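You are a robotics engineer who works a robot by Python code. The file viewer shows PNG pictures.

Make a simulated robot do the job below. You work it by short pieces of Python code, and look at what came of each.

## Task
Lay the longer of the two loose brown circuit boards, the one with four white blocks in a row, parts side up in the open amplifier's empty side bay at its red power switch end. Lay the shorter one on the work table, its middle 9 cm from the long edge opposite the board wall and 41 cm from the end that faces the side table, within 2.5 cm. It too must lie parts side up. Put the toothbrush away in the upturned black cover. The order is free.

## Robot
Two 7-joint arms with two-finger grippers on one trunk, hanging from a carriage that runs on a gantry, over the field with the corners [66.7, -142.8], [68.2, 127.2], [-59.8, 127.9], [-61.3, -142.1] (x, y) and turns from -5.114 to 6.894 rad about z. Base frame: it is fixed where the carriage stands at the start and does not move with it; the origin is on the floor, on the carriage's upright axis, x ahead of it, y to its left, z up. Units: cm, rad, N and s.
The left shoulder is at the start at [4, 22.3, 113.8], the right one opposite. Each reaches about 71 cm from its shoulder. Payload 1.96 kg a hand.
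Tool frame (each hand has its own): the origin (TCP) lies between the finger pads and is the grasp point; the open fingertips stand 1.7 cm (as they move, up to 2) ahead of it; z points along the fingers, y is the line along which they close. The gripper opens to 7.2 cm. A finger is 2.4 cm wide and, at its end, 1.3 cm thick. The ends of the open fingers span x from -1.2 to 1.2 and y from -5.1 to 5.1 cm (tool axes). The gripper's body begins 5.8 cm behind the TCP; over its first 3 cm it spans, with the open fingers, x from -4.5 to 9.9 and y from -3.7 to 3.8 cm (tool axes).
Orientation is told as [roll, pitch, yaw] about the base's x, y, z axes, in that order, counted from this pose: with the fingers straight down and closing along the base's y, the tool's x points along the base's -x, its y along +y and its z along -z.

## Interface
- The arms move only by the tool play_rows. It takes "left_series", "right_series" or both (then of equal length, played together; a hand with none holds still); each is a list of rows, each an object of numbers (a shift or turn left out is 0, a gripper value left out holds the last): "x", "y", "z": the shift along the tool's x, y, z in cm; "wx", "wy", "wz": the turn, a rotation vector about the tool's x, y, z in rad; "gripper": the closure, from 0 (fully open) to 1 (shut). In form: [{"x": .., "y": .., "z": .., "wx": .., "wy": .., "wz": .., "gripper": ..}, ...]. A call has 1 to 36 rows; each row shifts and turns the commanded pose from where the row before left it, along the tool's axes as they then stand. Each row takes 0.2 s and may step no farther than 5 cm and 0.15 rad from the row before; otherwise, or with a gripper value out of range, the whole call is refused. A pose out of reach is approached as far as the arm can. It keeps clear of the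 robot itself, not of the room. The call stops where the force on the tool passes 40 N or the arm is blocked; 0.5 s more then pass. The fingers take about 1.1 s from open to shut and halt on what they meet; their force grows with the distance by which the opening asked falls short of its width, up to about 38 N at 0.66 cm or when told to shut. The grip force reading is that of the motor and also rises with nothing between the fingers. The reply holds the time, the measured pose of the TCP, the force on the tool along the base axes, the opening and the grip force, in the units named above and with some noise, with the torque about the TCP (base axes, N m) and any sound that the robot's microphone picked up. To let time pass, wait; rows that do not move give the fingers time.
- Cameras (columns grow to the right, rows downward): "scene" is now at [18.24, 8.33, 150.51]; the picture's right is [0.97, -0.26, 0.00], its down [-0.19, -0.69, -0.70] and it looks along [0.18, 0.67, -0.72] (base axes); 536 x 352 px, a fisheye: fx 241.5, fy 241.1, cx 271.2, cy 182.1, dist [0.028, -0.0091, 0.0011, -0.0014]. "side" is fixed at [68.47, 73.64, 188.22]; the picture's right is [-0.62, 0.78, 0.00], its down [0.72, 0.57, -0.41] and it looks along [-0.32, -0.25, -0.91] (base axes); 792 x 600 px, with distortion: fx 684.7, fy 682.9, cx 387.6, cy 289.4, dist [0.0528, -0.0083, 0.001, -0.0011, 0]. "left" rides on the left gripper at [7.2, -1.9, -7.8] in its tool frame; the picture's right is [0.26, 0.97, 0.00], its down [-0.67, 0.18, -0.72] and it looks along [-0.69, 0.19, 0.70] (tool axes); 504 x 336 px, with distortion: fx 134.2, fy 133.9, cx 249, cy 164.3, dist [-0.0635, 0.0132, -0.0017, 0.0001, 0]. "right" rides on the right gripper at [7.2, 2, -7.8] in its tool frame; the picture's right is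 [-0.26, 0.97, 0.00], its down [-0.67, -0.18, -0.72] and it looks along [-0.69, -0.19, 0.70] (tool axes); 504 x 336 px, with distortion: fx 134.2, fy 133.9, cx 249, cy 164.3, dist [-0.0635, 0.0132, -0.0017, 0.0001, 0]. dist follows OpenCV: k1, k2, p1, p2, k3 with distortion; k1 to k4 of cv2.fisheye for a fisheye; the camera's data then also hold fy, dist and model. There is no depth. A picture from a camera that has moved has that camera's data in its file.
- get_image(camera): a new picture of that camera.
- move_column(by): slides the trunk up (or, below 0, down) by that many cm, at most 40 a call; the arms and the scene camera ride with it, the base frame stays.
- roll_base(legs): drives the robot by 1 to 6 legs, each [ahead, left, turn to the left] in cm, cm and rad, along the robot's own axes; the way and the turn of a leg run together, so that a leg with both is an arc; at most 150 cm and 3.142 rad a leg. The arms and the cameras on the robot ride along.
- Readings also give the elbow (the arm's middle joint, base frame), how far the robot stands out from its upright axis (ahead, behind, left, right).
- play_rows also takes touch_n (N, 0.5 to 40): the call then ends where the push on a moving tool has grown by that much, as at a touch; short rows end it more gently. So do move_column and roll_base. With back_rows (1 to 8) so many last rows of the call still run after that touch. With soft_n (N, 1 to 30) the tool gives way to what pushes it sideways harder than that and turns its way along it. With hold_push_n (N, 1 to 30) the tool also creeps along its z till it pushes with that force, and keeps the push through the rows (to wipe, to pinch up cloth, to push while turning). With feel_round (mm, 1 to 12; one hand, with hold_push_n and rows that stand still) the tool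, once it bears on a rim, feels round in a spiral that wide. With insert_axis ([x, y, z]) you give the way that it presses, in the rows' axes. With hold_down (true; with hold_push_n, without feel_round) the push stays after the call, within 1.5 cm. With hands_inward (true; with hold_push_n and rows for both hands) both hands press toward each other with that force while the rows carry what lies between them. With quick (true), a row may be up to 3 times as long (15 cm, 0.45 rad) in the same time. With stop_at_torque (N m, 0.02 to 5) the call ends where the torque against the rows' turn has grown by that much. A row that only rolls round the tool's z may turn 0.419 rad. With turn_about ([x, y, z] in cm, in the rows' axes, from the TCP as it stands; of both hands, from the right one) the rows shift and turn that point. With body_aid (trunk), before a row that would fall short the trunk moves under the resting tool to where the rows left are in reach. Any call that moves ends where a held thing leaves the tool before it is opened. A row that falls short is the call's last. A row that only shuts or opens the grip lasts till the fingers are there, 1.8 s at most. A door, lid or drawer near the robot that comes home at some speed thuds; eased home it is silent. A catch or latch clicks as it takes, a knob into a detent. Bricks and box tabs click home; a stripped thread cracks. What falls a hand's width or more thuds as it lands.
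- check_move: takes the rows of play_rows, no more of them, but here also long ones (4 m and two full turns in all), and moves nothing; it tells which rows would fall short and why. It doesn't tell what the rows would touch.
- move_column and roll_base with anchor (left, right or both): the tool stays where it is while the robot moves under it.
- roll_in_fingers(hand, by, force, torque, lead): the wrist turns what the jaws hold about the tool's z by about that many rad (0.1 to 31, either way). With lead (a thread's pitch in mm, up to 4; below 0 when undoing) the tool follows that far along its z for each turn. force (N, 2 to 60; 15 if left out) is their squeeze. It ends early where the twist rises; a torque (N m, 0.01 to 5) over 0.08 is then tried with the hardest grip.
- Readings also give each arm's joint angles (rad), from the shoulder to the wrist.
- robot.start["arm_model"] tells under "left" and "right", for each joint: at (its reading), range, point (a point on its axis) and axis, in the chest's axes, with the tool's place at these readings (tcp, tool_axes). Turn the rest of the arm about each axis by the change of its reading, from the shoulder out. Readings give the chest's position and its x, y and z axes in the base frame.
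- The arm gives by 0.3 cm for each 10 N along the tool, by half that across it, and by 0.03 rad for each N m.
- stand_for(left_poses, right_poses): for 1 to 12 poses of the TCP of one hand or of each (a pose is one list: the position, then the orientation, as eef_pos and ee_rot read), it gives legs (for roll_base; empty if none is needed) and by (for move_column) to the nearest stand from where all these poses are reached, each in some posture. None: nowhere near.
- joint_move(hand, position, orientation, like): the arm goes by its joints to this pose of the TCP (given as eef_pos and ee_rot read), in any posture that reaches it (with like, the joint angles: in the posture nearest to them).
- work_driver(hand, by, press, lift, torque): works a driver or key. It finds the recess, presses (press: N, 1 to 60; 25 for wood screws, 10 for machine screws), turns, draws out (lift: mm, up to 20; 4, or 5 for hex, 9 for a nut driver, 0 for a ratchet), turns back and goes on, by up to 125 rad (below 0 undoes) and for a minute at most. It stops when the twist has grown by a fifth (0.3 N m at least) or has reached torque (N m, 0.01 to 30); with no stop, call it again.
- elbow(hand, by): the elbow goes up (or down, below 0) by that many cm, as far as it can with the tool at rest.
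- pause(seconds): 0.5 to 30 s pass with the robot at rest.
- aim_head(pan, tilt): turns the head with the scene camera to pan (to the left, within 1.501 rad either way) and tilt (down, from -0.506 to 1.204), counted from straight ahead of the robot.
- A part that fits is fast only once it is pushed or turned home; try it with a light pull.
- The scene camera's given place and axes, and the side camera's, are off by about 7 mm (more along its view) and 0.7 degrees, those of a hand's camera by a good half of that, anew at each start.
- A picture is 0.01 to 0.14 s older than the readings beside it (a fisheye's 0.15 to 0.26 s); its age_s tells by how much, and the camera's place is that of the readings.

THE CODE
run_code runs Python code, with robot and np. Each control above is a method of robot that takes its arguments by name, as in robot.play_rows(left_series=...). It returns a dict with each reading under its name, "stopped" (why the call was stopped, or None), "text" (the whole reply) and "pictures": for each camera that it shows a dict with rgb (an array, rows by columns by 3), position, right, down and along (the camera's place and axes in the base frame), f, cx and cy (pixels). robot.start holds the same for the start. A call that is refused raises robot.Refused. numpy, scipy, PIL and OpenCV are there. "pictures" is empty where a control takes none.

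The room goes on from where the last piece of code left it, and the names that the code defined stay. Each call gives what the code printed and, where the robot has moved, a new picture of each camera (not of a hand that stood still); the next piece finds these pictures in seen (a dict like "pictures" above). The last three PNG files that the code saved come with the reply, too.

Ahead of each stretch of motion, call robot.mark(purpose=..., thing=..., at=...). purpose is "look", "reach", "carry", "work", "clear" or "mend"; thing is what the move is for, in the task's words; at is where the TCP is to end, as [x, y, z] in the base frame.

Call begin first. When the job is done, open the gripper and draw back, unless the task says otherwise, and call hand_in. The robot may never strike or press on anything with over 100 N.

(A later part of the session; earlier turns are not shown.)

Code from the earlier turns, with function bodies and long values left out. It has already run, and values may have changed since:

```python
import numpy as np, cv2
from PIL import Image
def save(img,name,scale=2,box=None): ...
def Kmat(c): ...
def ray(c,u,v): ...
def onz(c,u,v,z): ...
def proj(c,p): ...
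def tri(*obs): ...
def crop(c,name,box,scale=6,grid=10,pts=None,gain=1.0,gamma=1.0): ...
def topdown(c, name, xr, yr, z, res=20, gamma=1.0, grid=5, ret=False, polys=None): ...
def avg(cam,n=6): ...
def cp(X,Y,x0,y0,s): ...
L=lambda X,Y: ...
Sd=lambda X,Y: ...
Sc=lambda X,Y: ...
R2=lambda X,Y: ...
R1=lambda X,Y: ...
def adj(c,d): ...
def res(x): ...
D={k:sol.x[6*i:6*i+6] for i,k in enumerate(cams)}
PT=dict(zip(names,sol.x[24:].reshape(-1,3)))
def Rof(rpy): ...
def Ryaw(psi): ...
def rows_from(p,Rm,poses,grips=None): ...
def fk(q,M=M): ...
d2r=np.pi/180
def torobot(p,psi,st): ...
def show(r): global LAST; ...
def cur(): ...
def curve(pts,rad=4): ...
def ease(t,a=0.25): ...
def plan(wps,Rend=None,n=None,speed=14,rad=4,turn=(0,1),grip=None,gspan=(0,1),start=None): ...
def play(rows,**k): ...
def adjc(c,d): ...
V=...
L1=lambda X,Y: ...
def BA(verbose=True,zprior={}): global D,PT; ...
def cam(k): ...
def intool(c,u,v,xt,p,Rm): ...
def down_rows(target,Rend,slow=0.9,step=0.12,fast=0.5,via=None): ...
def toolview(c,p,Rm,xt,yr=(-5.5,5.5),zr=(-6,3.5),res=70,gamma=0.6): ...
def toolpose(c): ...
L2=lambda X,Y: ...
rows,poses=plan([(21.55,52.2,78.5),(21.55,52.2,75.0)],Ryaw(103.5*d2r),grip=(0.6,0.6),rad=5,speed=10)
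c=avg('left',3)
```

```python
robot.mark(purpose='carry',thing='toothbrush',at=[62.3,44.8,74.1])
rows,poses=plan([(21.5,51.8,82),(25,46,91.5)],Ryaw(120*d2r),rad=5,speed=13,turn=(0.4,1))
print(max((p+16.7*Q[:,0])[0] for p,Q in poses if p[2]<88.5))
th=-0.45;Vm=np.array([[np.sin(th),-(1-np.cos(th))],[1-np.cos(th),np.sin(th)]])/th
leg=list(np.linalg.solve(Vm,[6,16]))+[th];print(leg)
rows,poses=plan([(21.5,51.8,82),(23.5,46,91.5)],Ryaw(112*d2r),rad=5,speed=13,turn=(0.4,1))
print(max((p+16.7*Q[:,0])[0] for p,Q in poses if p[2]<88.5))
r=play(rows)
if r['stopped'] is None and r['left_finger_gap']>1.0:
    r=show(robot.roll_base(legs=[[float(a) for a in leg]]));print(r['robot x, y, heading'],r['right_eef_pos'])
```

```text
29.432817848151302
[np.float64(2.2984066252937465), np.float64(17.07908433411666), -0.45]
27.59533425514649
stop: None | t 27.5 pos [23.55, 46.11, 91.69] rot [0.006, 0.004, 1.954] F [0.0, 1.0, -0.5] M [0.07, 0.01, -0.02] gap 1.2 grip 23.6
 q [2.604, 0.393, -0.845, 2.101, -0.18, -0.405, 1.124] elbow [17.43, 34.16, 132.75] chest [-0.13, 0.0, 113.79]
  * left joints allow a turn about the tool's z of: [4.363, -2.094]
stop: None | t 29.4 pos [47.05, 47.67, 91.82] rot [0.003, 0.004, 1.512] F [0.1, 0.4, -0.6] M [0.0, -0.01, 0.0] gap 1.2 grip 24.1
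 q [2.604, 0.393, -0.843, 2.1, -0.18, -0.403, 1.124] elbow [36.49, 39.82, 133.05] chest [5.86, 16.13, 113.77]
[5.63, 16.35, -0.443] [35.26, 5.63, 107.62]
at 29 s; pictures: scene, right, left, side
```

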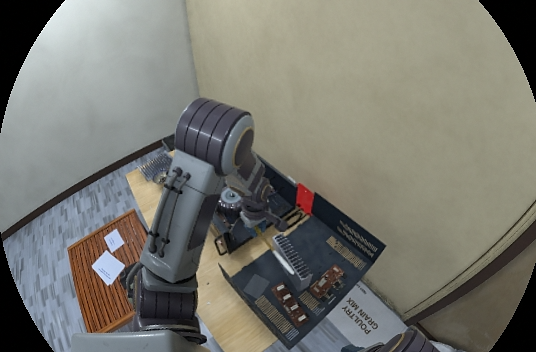

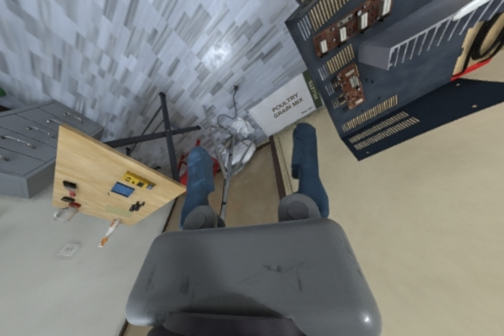

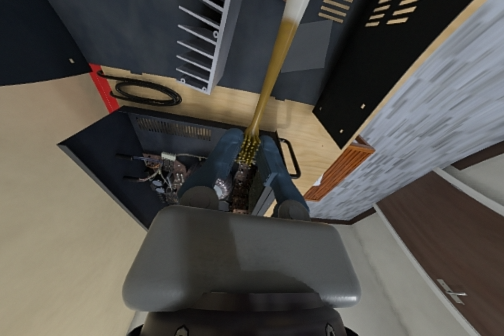

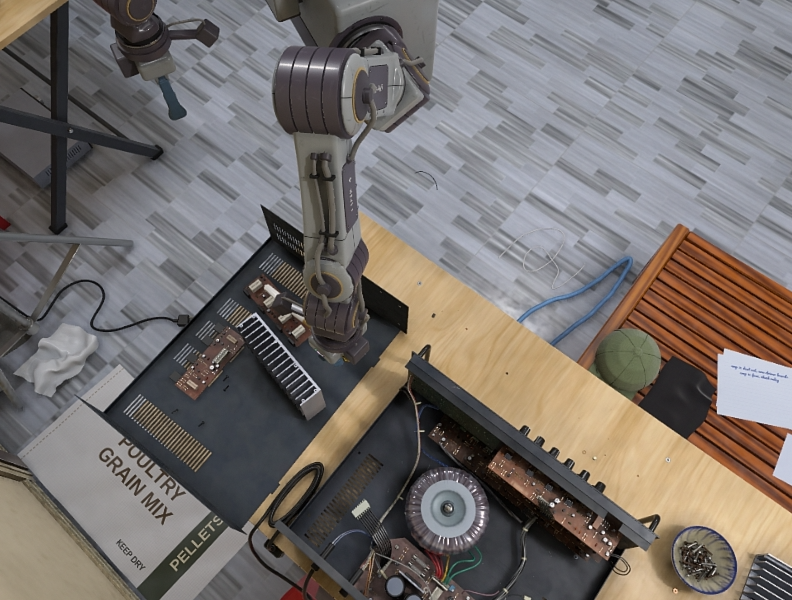

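```python
V['l3']=('left',avg('left',5));V['s3']=('scene',avg('scene',5));V['r3']=('right',avg('right',5))
ks=['H-+','H++','Hb-+','cov-+','covb-+','cov++','ampback','conn','sheet','sheet2','vent0']
crop(cam('l3'),'a.png',(40,0,380,235),4.5,gamma=0.55,pts=proj(cam('l3'),[PT[k] for k in ks]))
crop(cam('l3'),'b.png',(100,90,310,220),7,gamma=0.45)
ks=['H-+','H++','H--','H+-','L--','L-+','L+-','L++','S--','S-+','S+-','S++']
crop(cam('r3'),'c.png',(280,0,480,165),7,gamma=0.65,pts=proj(cam('r3'),[PT[k] for k in ks]))
```

```text
at 29 s; pictures: a.png, b.png, c.png
```

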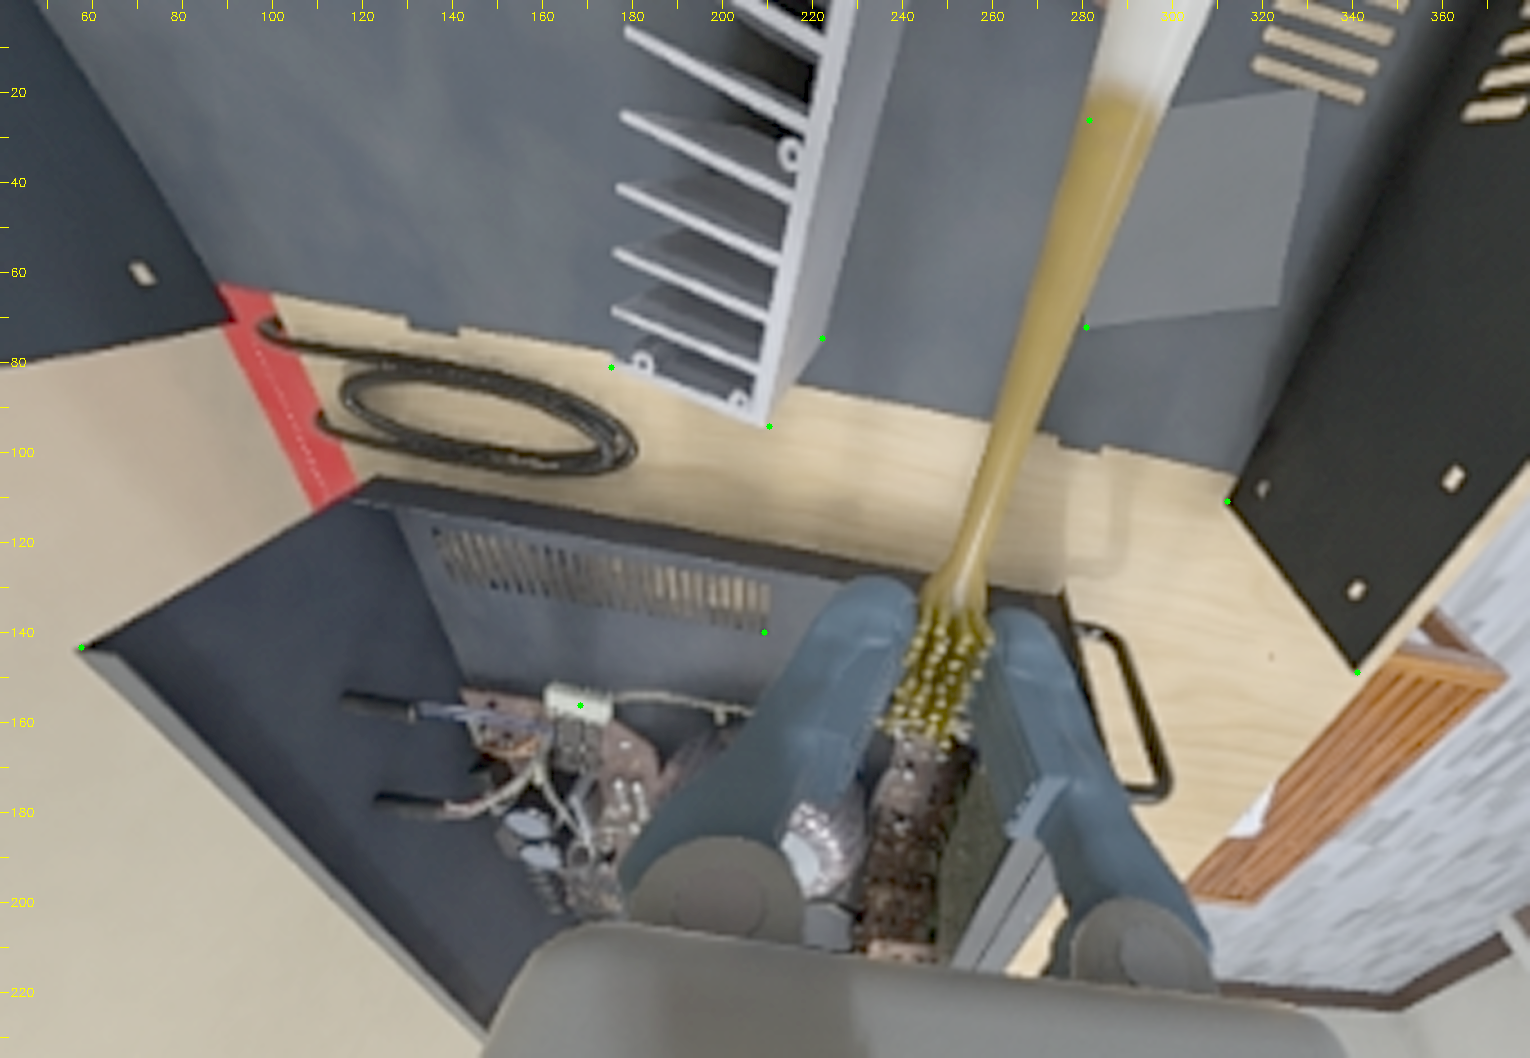

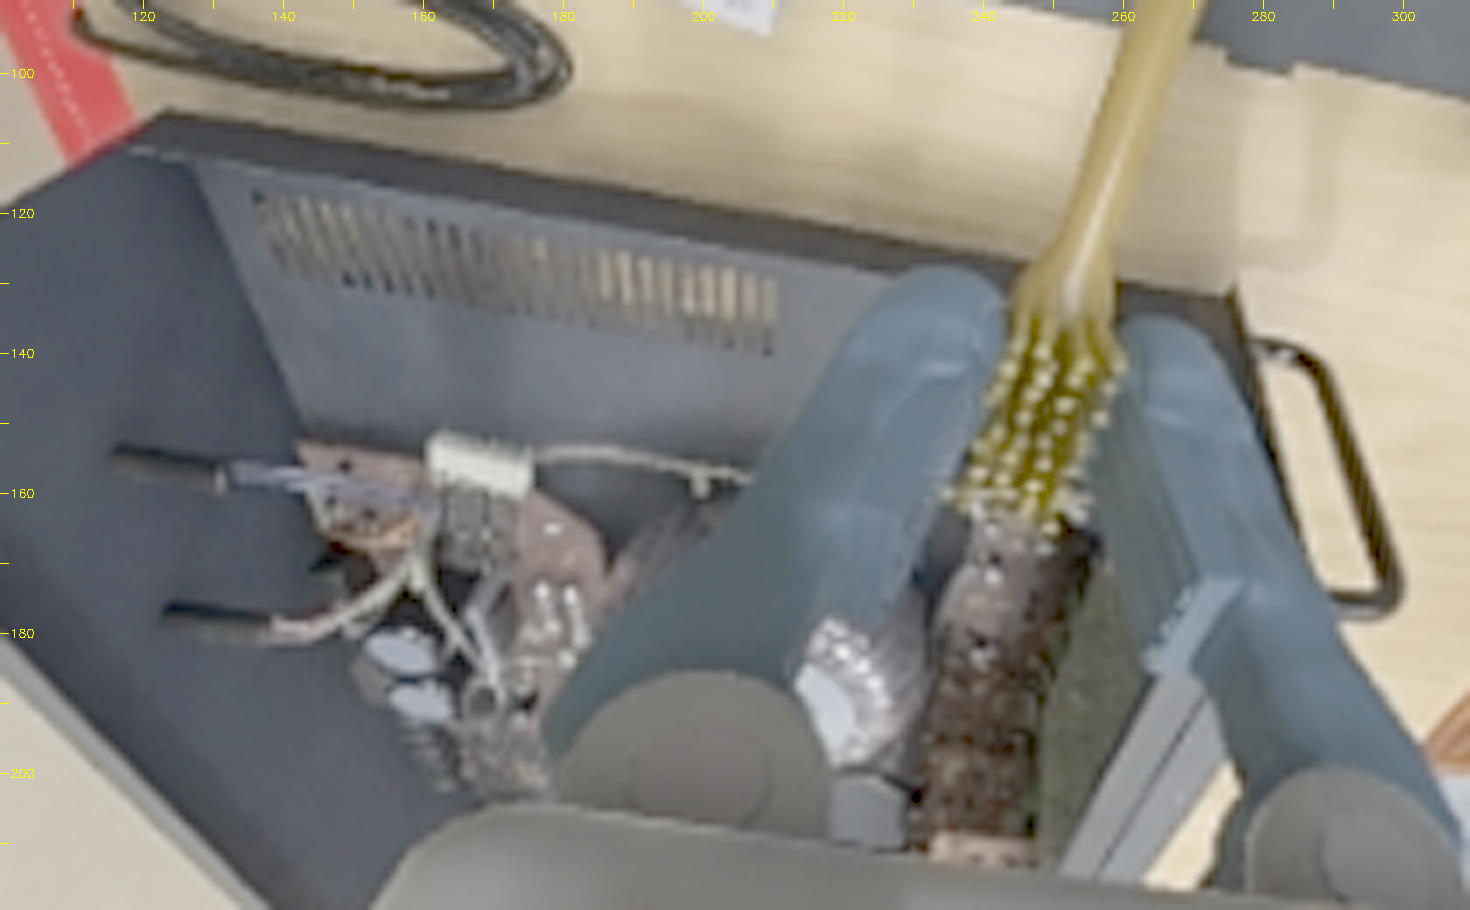

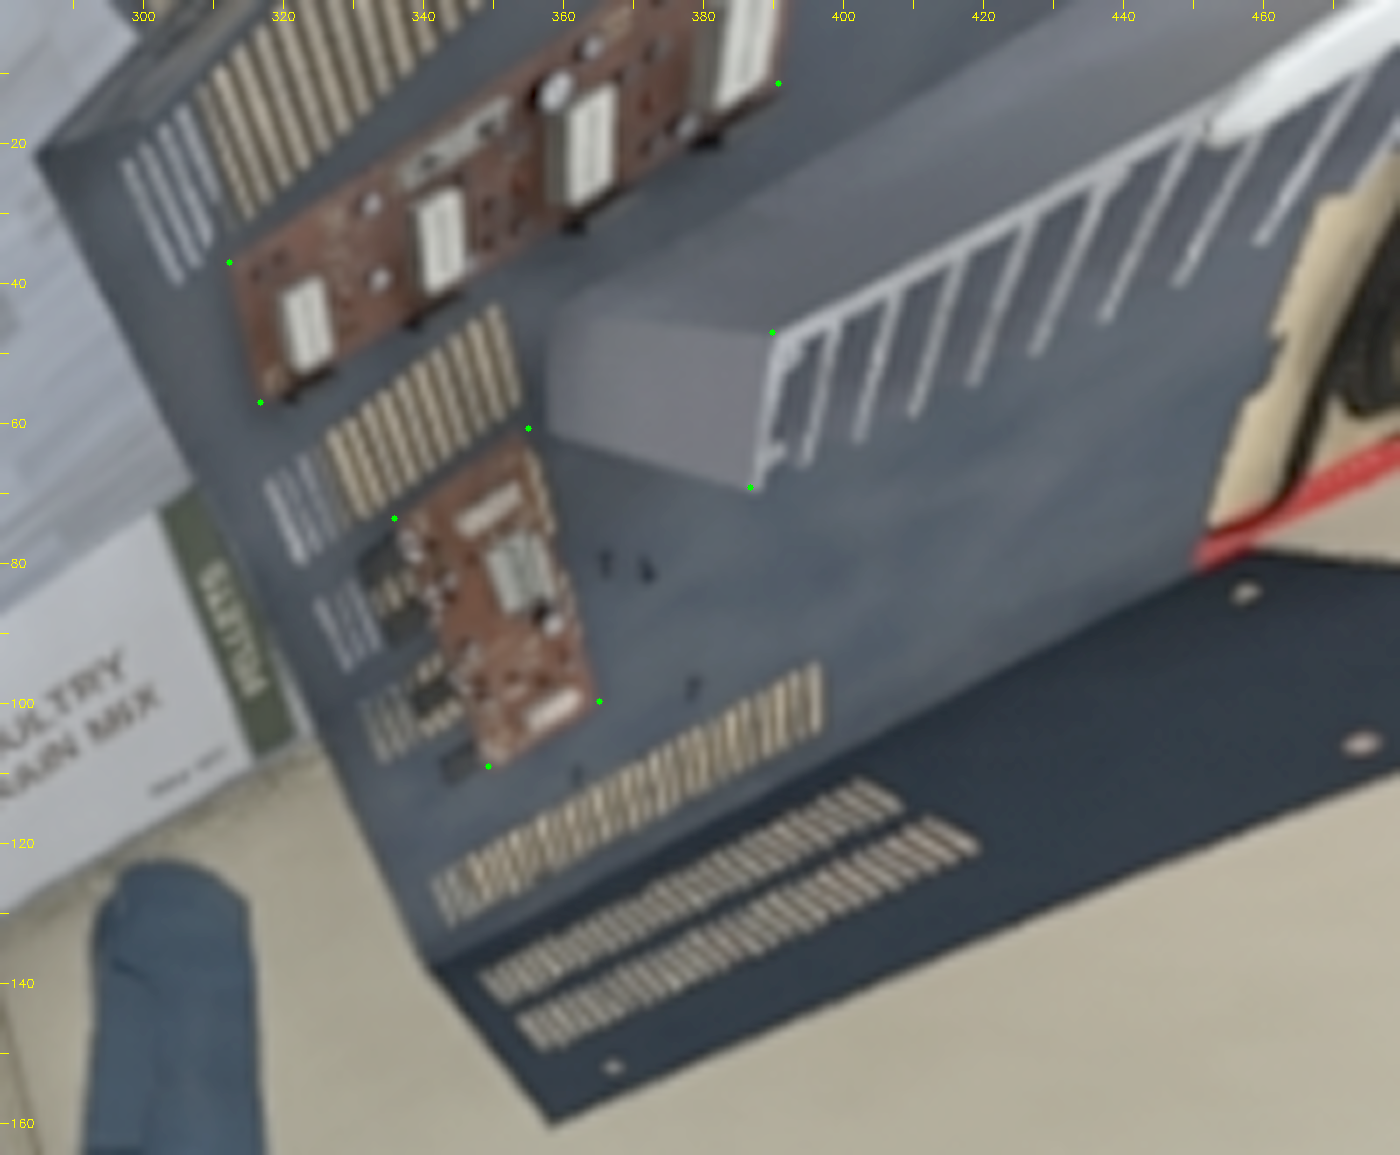

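```python
robot.mark(purpose='carry',thing='toothbrush',at=[62.5,44.5,74.1])
rows,poses=plan([(62.6,44.5,89),(62.6,44.5,74.9)],Ryaw(121*d2r),rad=6,speed=12,turn=(0,0.65))
print(len(rows),robot.check_move(left_series=rows)['text'])
r=play(rows)
if r['stopped'] is None:
    r=play([{'z':0.2},{'z':0.15}]+[{'z':0.1}]*8,touch_n=2.0)
```

```text
16 every row is in reach
stop: None | t 33.0 pos [62.56, 44.43, 74.84] rot [-0.004, 0.0, 2.115] F [-0.5, 0.0, -0.2] M [-0.03, 0.02, 0.01] gap 1.2 grip 23.7
 q [1.646, 0.653, -0.084, 1.0, -0.045, -0.628, 1.929] elbow [44.25, 40.22, 112.39] chest [5.86, 16.17, 113.77]
  * left joints allow a turn about the tool's z of: [6.283, -2.443]
stop: stopped in row 7 (left hand): the force on the tool changed by as much as was asked; the commanded pose now lies on the row's line, as far along as the tool got | t 34.9 pos [62.61, 44.68, 74.01] rot [-0.004, 0.0, 2.115] F [0.1, 0.5, 0.2] M [-0.03, 0.0, 0.0] gap 1.2 grip 23.6
 q [1.606, 0.654, -0.063, 0.962, -0.052, -0.632, 1.93] elbow [44.32, 40.36, 111.43] chest [5.87, 16.17, 113.77]
  * left joints allow a turn about the tool's z of: [6.109, -2.269]
  * stopped in row 7 (left hand): the force on the tool changed by as much as was asked; the commanded pose now lies on the row's line, as far along as the tool got
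at 35 s; pictures: scene, left, side
```

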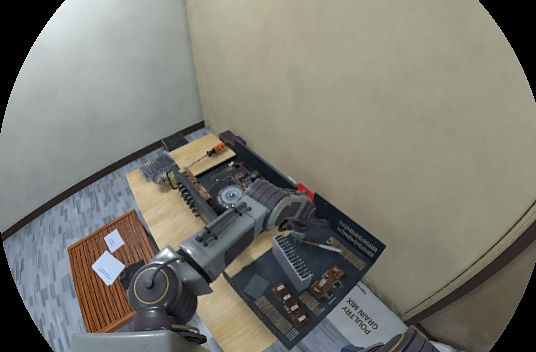

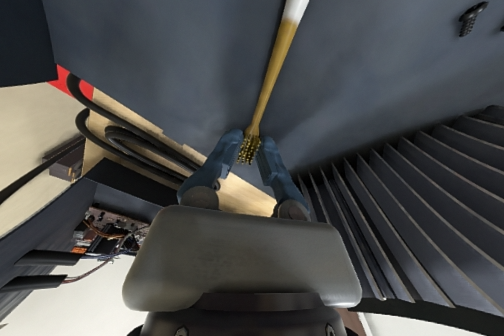

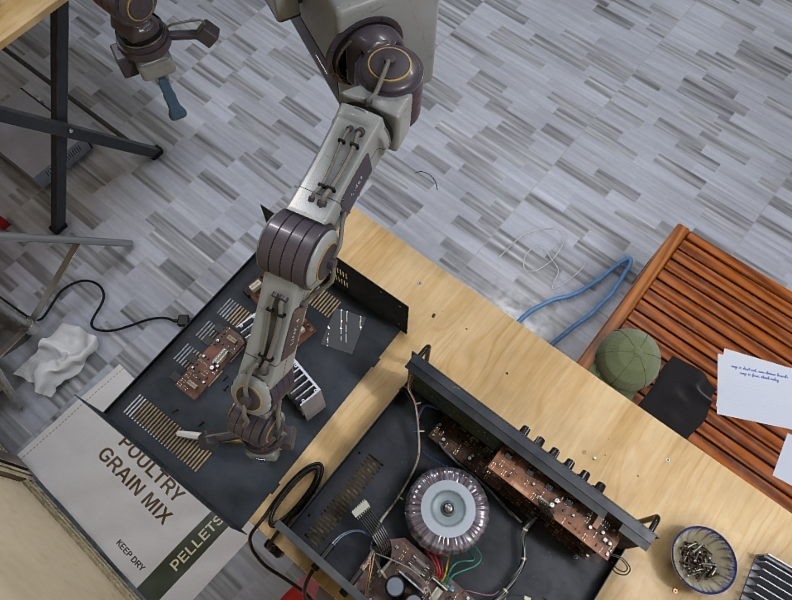

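```python
Sa=lambda X,Y:cp(X,Y,160,250,7)
R3=lambda X,Y:cp(X,Y,280,0,7)
for nm,a,b,c_ in[('b1',(662,245),(306,323),(247,398)),('b2',(765,352),(441,240),(406,388)),('b3',(868,463),(591,146),(560,376)),('b4',(966,563),(748,42),(705,365))]:
    print(nm,tri((cam('side'),*Sa(*a)),(cam('r3'),*R3(*b)),(cam('right'),*R1(*c_))))
for nm,a,b,c_ in[('sb1',(502,622),(489,508),(330,690)),('sconn',(420,742),(530,570),(336,770)),('sb2',(225,938),(553,709),(298,935)),('cap',(363,822),(553,624),(340,845))]:
    print(nm,tri((cam('side'),*Sa(*a)),(cam('r3'),*R3(*b)),(cam('right'),*R1(*c_))))
robot.mark(purpose='clear',thing='toothbrush',at=[62.5,44.5,77])
r=play([{'z':-0.1,'gripper':0.75},{'z':-0.15,'gripper':0.6},{'z':-0.2,'gripper':0.5},{'z':-0.6},{'z':-1.4}])
if r['stopped'] is None:
    robot.mark(purpose='reach',thing='longer circuit board',at=[44.0,26.8,74.3])
    rows,poses=plan([(62.5,44.4,88),(43.9,26.6,88),(43.9,26.6,79)],Ryaw(81.3*d2r),rad=4,speed=15,turn=(0.2,0.85))
    print(len(rows),robot.check_move(left_series=rows)['text'])
    r=play(rows)
```

```text
b1 (array([43.15, 22.5 , 73.69]), [0.1, 0.01, 0.1])
b2 (array([43.8 , 26.7 , 73.85]), [0.06, 0.01, 0.07])
b3 (array([44.49, 30.85, 73.87]), [0.04, 0.06, 0.09])
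b4 (array([45.06, 34.63, 73.97]), [0.02, 0.1, 0.09])
sb1 (array([53.34, 26.27, 73.27]), [0.03, 0.06, 0.07])
sconn (array([56.79, 26.98, 73.17]), [0.21, 0.15, 0.24])
sb2 (array([63.53, 26.65, 73.3 ]), [0.02, 0.11, 0.1])
cap (array([59.37, 27.31, 73.63]), [0.05, 0.1, 0.05])
stop: None | t 36.4 pos [62.43, 44.49, 76.54] rot [-0.004, 0.0, 2.113] F [0.5, -0.3, 0.6] M [-0.04, -0.03, -0.01] gap 3.57 grip 0.1
 q [1.733, 0.654, -0.119, 1.075, -0.024, -0.62, 1.908] elbow [44.51, 40.4, 114.49] chest [5.88, 16.17, 113.77]
  * left joints allow a turn about the tool's z of: [6.283, -2.793]
20 every row is in reach
stop: None | t 40.8 pos [43.88, 26.76, 78.97] rot [0.003, -0.002, 1.413] F [-0.7, 0.1, -0.3] M [0.02, 0.02, -0.01] gap 3.57 grip 0.1
 q [2.077, 0.155, -0.035, 2.1, 0.047, 0.026, 1.705] elbow [42.34, 28.22, 123.91] chest [5.87, 16.17, 113.74]
  * left joints allow a turn about the tool's z of: [4.887, -1.396]
at 41 s; pictures: scene, left, side
```

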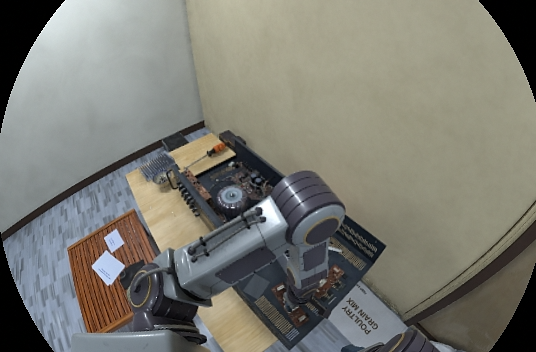

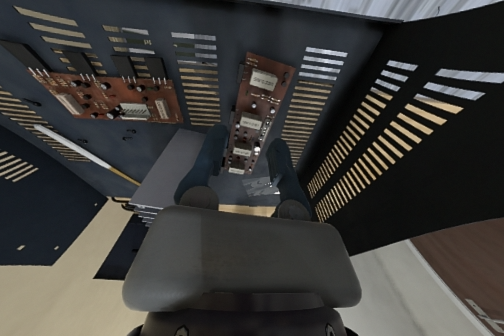

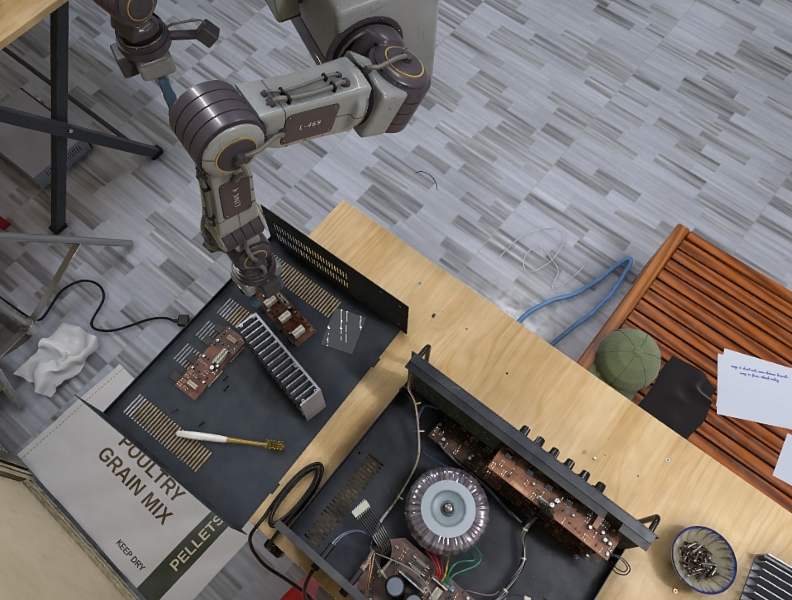

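```python
V['l4']=('left',avg('left',8));c=cam('l4')
crop(c,'a.png',(195,40,310,185),9,gamma=0.55,pts=proj(c,[PT[k] for k in('L--','L-+','L+-','L++')]))
crop(c,'b.png',(0,30,195,150),8,gamma=0.55,pts=proj(c,[PT[k] for k in('S--','S-+','S+-','S++')]))
topdown(c,'c.png',(37,68),(17,40),72.6,42,gamma=0.55,grid=1)
```

```text
at 41 s; pictures: a.png, b.png, c.png
```

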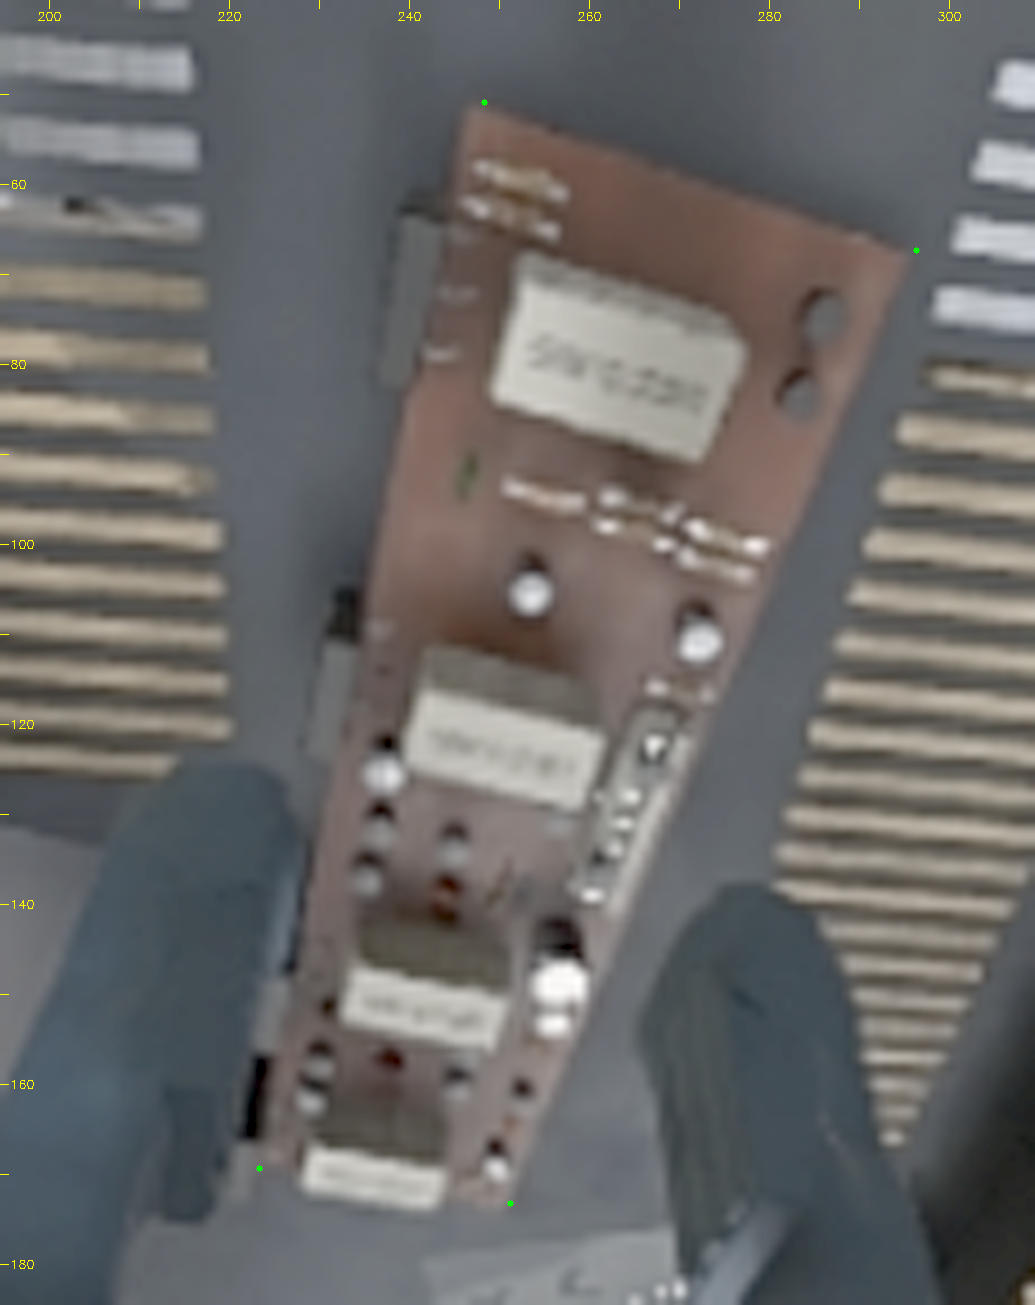

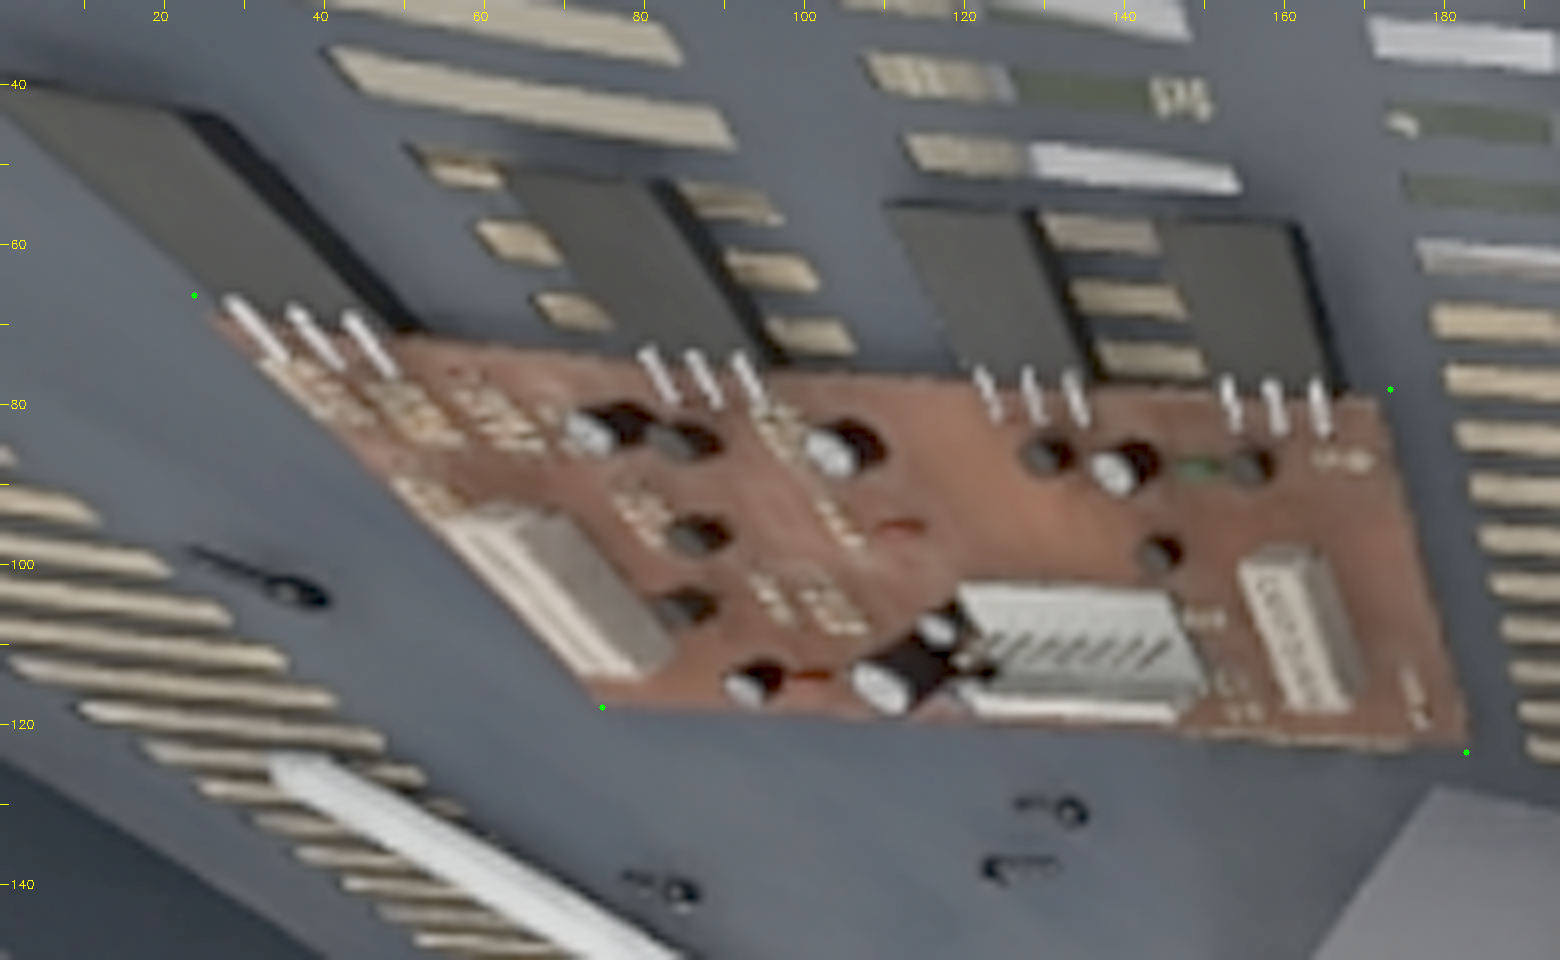

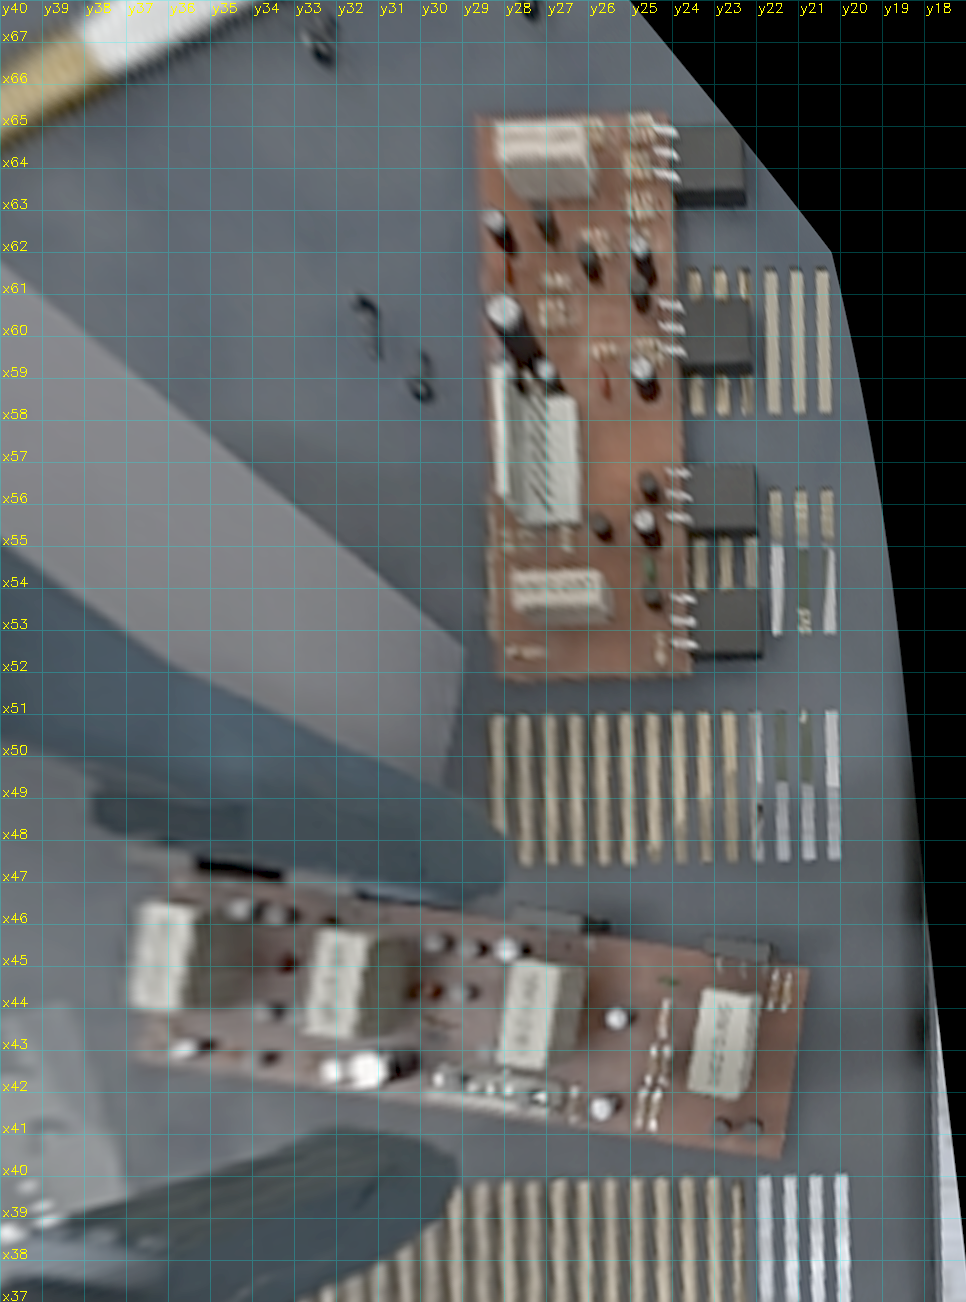

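```python
robot.mark(purpose='reach',thing='longer circuit board',at=[43.7,26.85,74.05])
rows=down_rows((43.75,26.85,73.8),Ryaw(81.3*d2r),slow=0.7,fast=0.5,via=[(43.75,26.85,77.5)])
rows[0]['gripper']=0.3;rows[1]['gripper']=0.125
r=play(rows,touch_n=2.5)
V['l5']=('left',avg('left',4));c=cam('l5')
crop(c,'a.png',(150,40,350,225),7,gamma=0.55)
```

```text
stop: stopped in row 15 (left hand): the force on the tool changed by as much as was asked; the commanded pose now lies on the row's line, as far along as the tool got | t 44.5 pos [43.83, 26.74, 74.04] rot [-0.002, 0.001, 1.423] F [-0.3, 0.4, 0.7] M [-0.02, 0.06, -0.01] gap 6.28 grip 0.1
 q [1.876, 0.166, -0.012, 1.965, 0.035, 0.096, 1.707] elbow [43.79, 27.43, 118.53] chest [5.87, 16.17, 113.74]
  * left joints allow a turn about the tool's z of: [5.061, -1.571]
  * stopped in row 15 (left hand): the force on the tool changed by as much as was asked; the commanded pose now lies on the row's line, as far along as the tool got
at 45 s; pictures: scene, left, side, a.png
```

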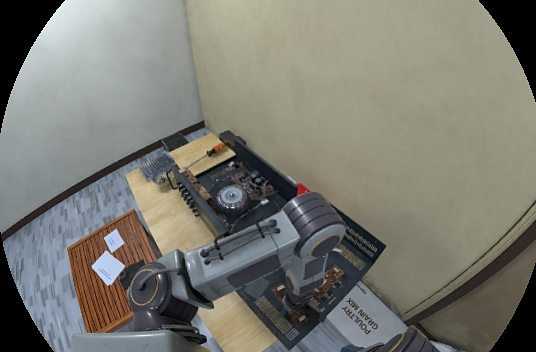

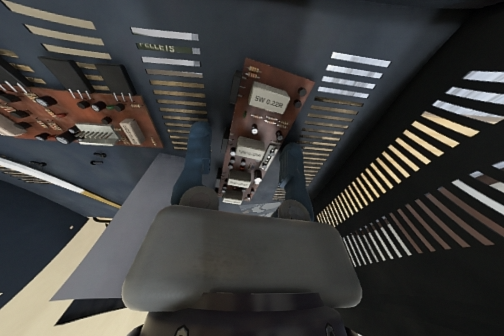

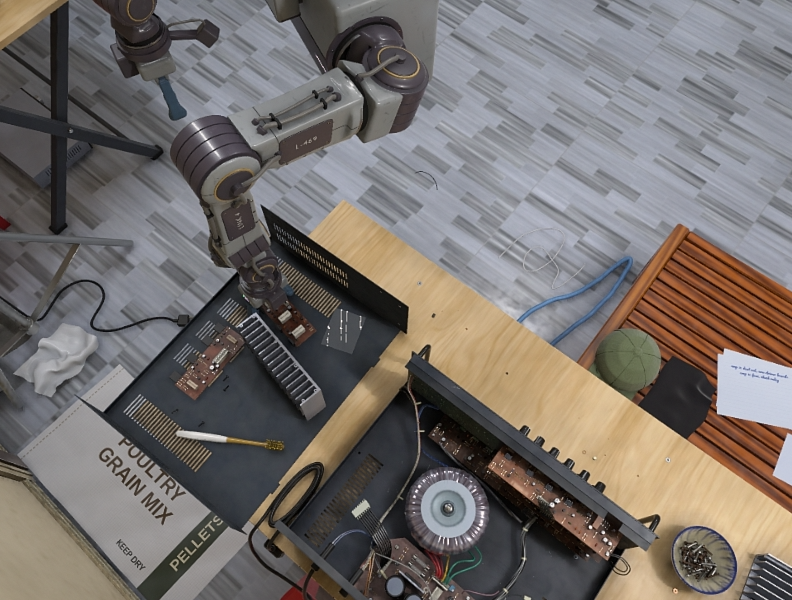

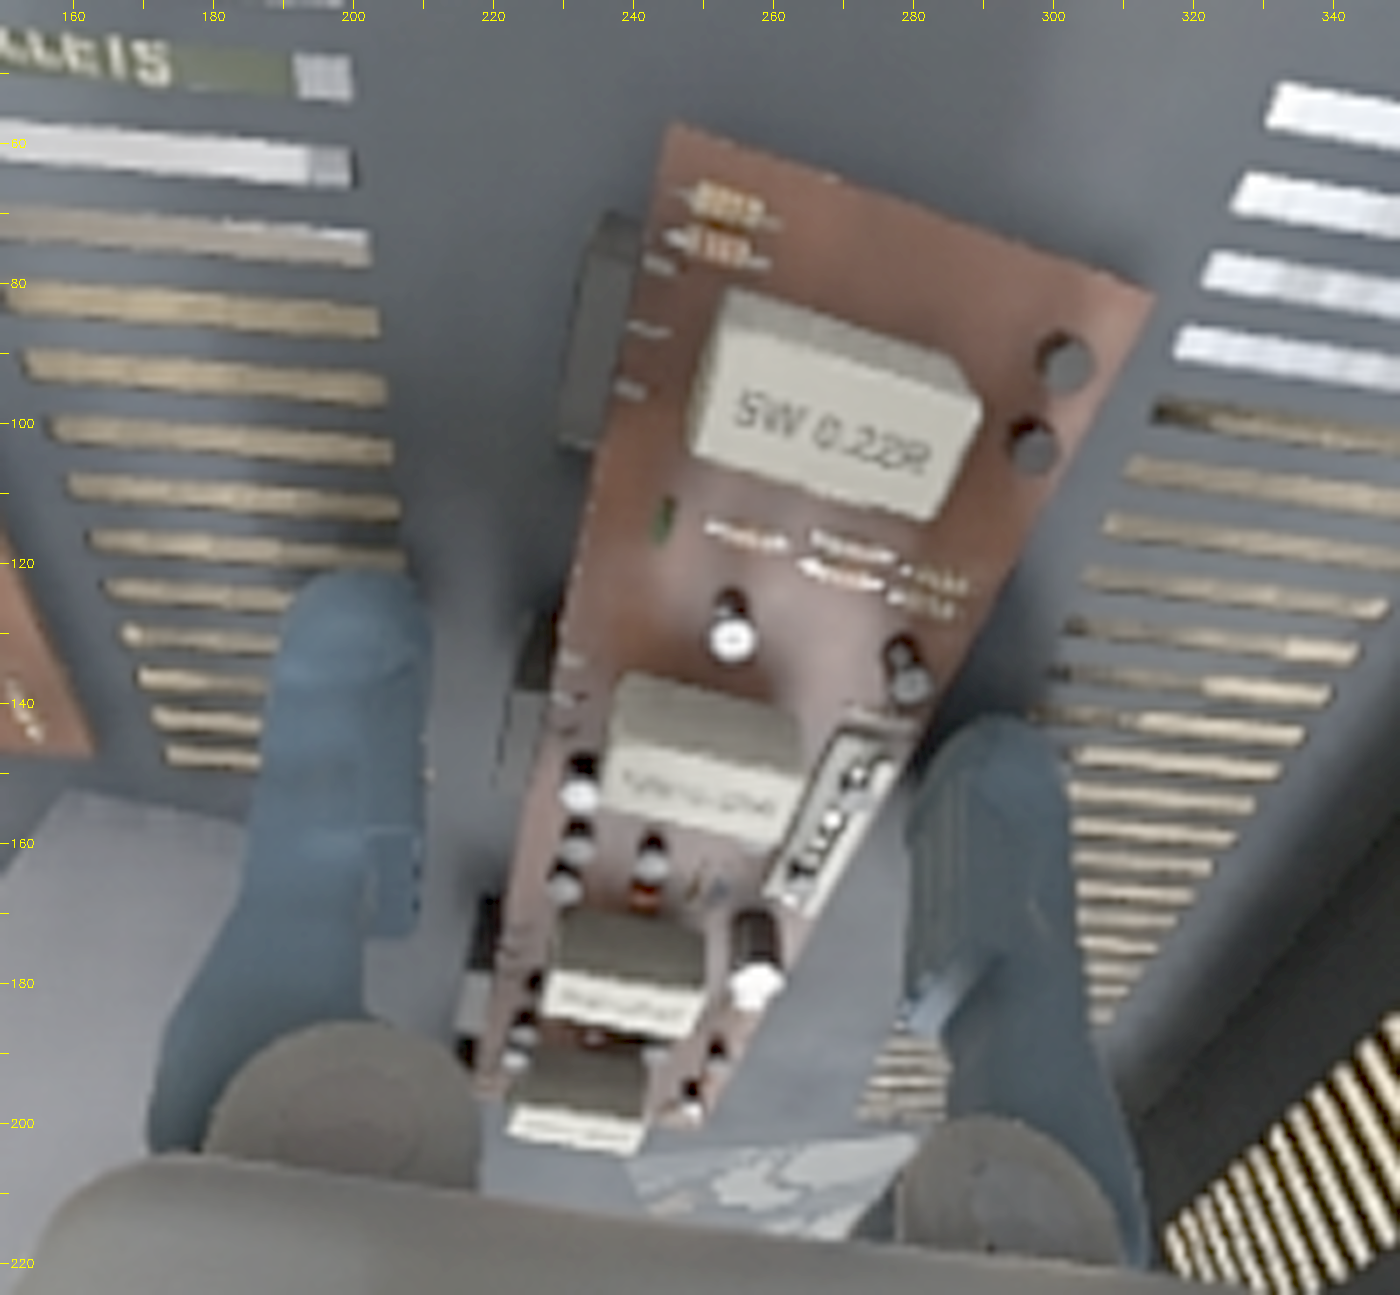

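```python
r=play([{'y':0.08,'gripper':0.2},{'z':0.04,'gripper':0.27},{'gripper':0.33},{'gripper':0.39},{},{}])
V['l6']=('left',avg('left',4));c=cam('l6')
crop(c,'a.png',(150,40,350,225),6,gamma=0.55)
```

```text
stop: None | t 47.0 pos [43.8, 26.73, 74.34] rot [0.003, 0.003, 1.421] F [0.2, -0.3, 13.0] M [0.13, 0.25, 0.02] gap 4.68 grip 11.0
 q [1.887, 0.168, -0.014, 1.97, 0.035, 0.084, 1.705] elbow [43.73, 27.64, 119.12] chest [6.0, 16.18, 113.9]
  * left joints allow a turn about the tool's z of: [5.061, -1.571]
at 47 s; pictures: scene, left, side, a.png
```

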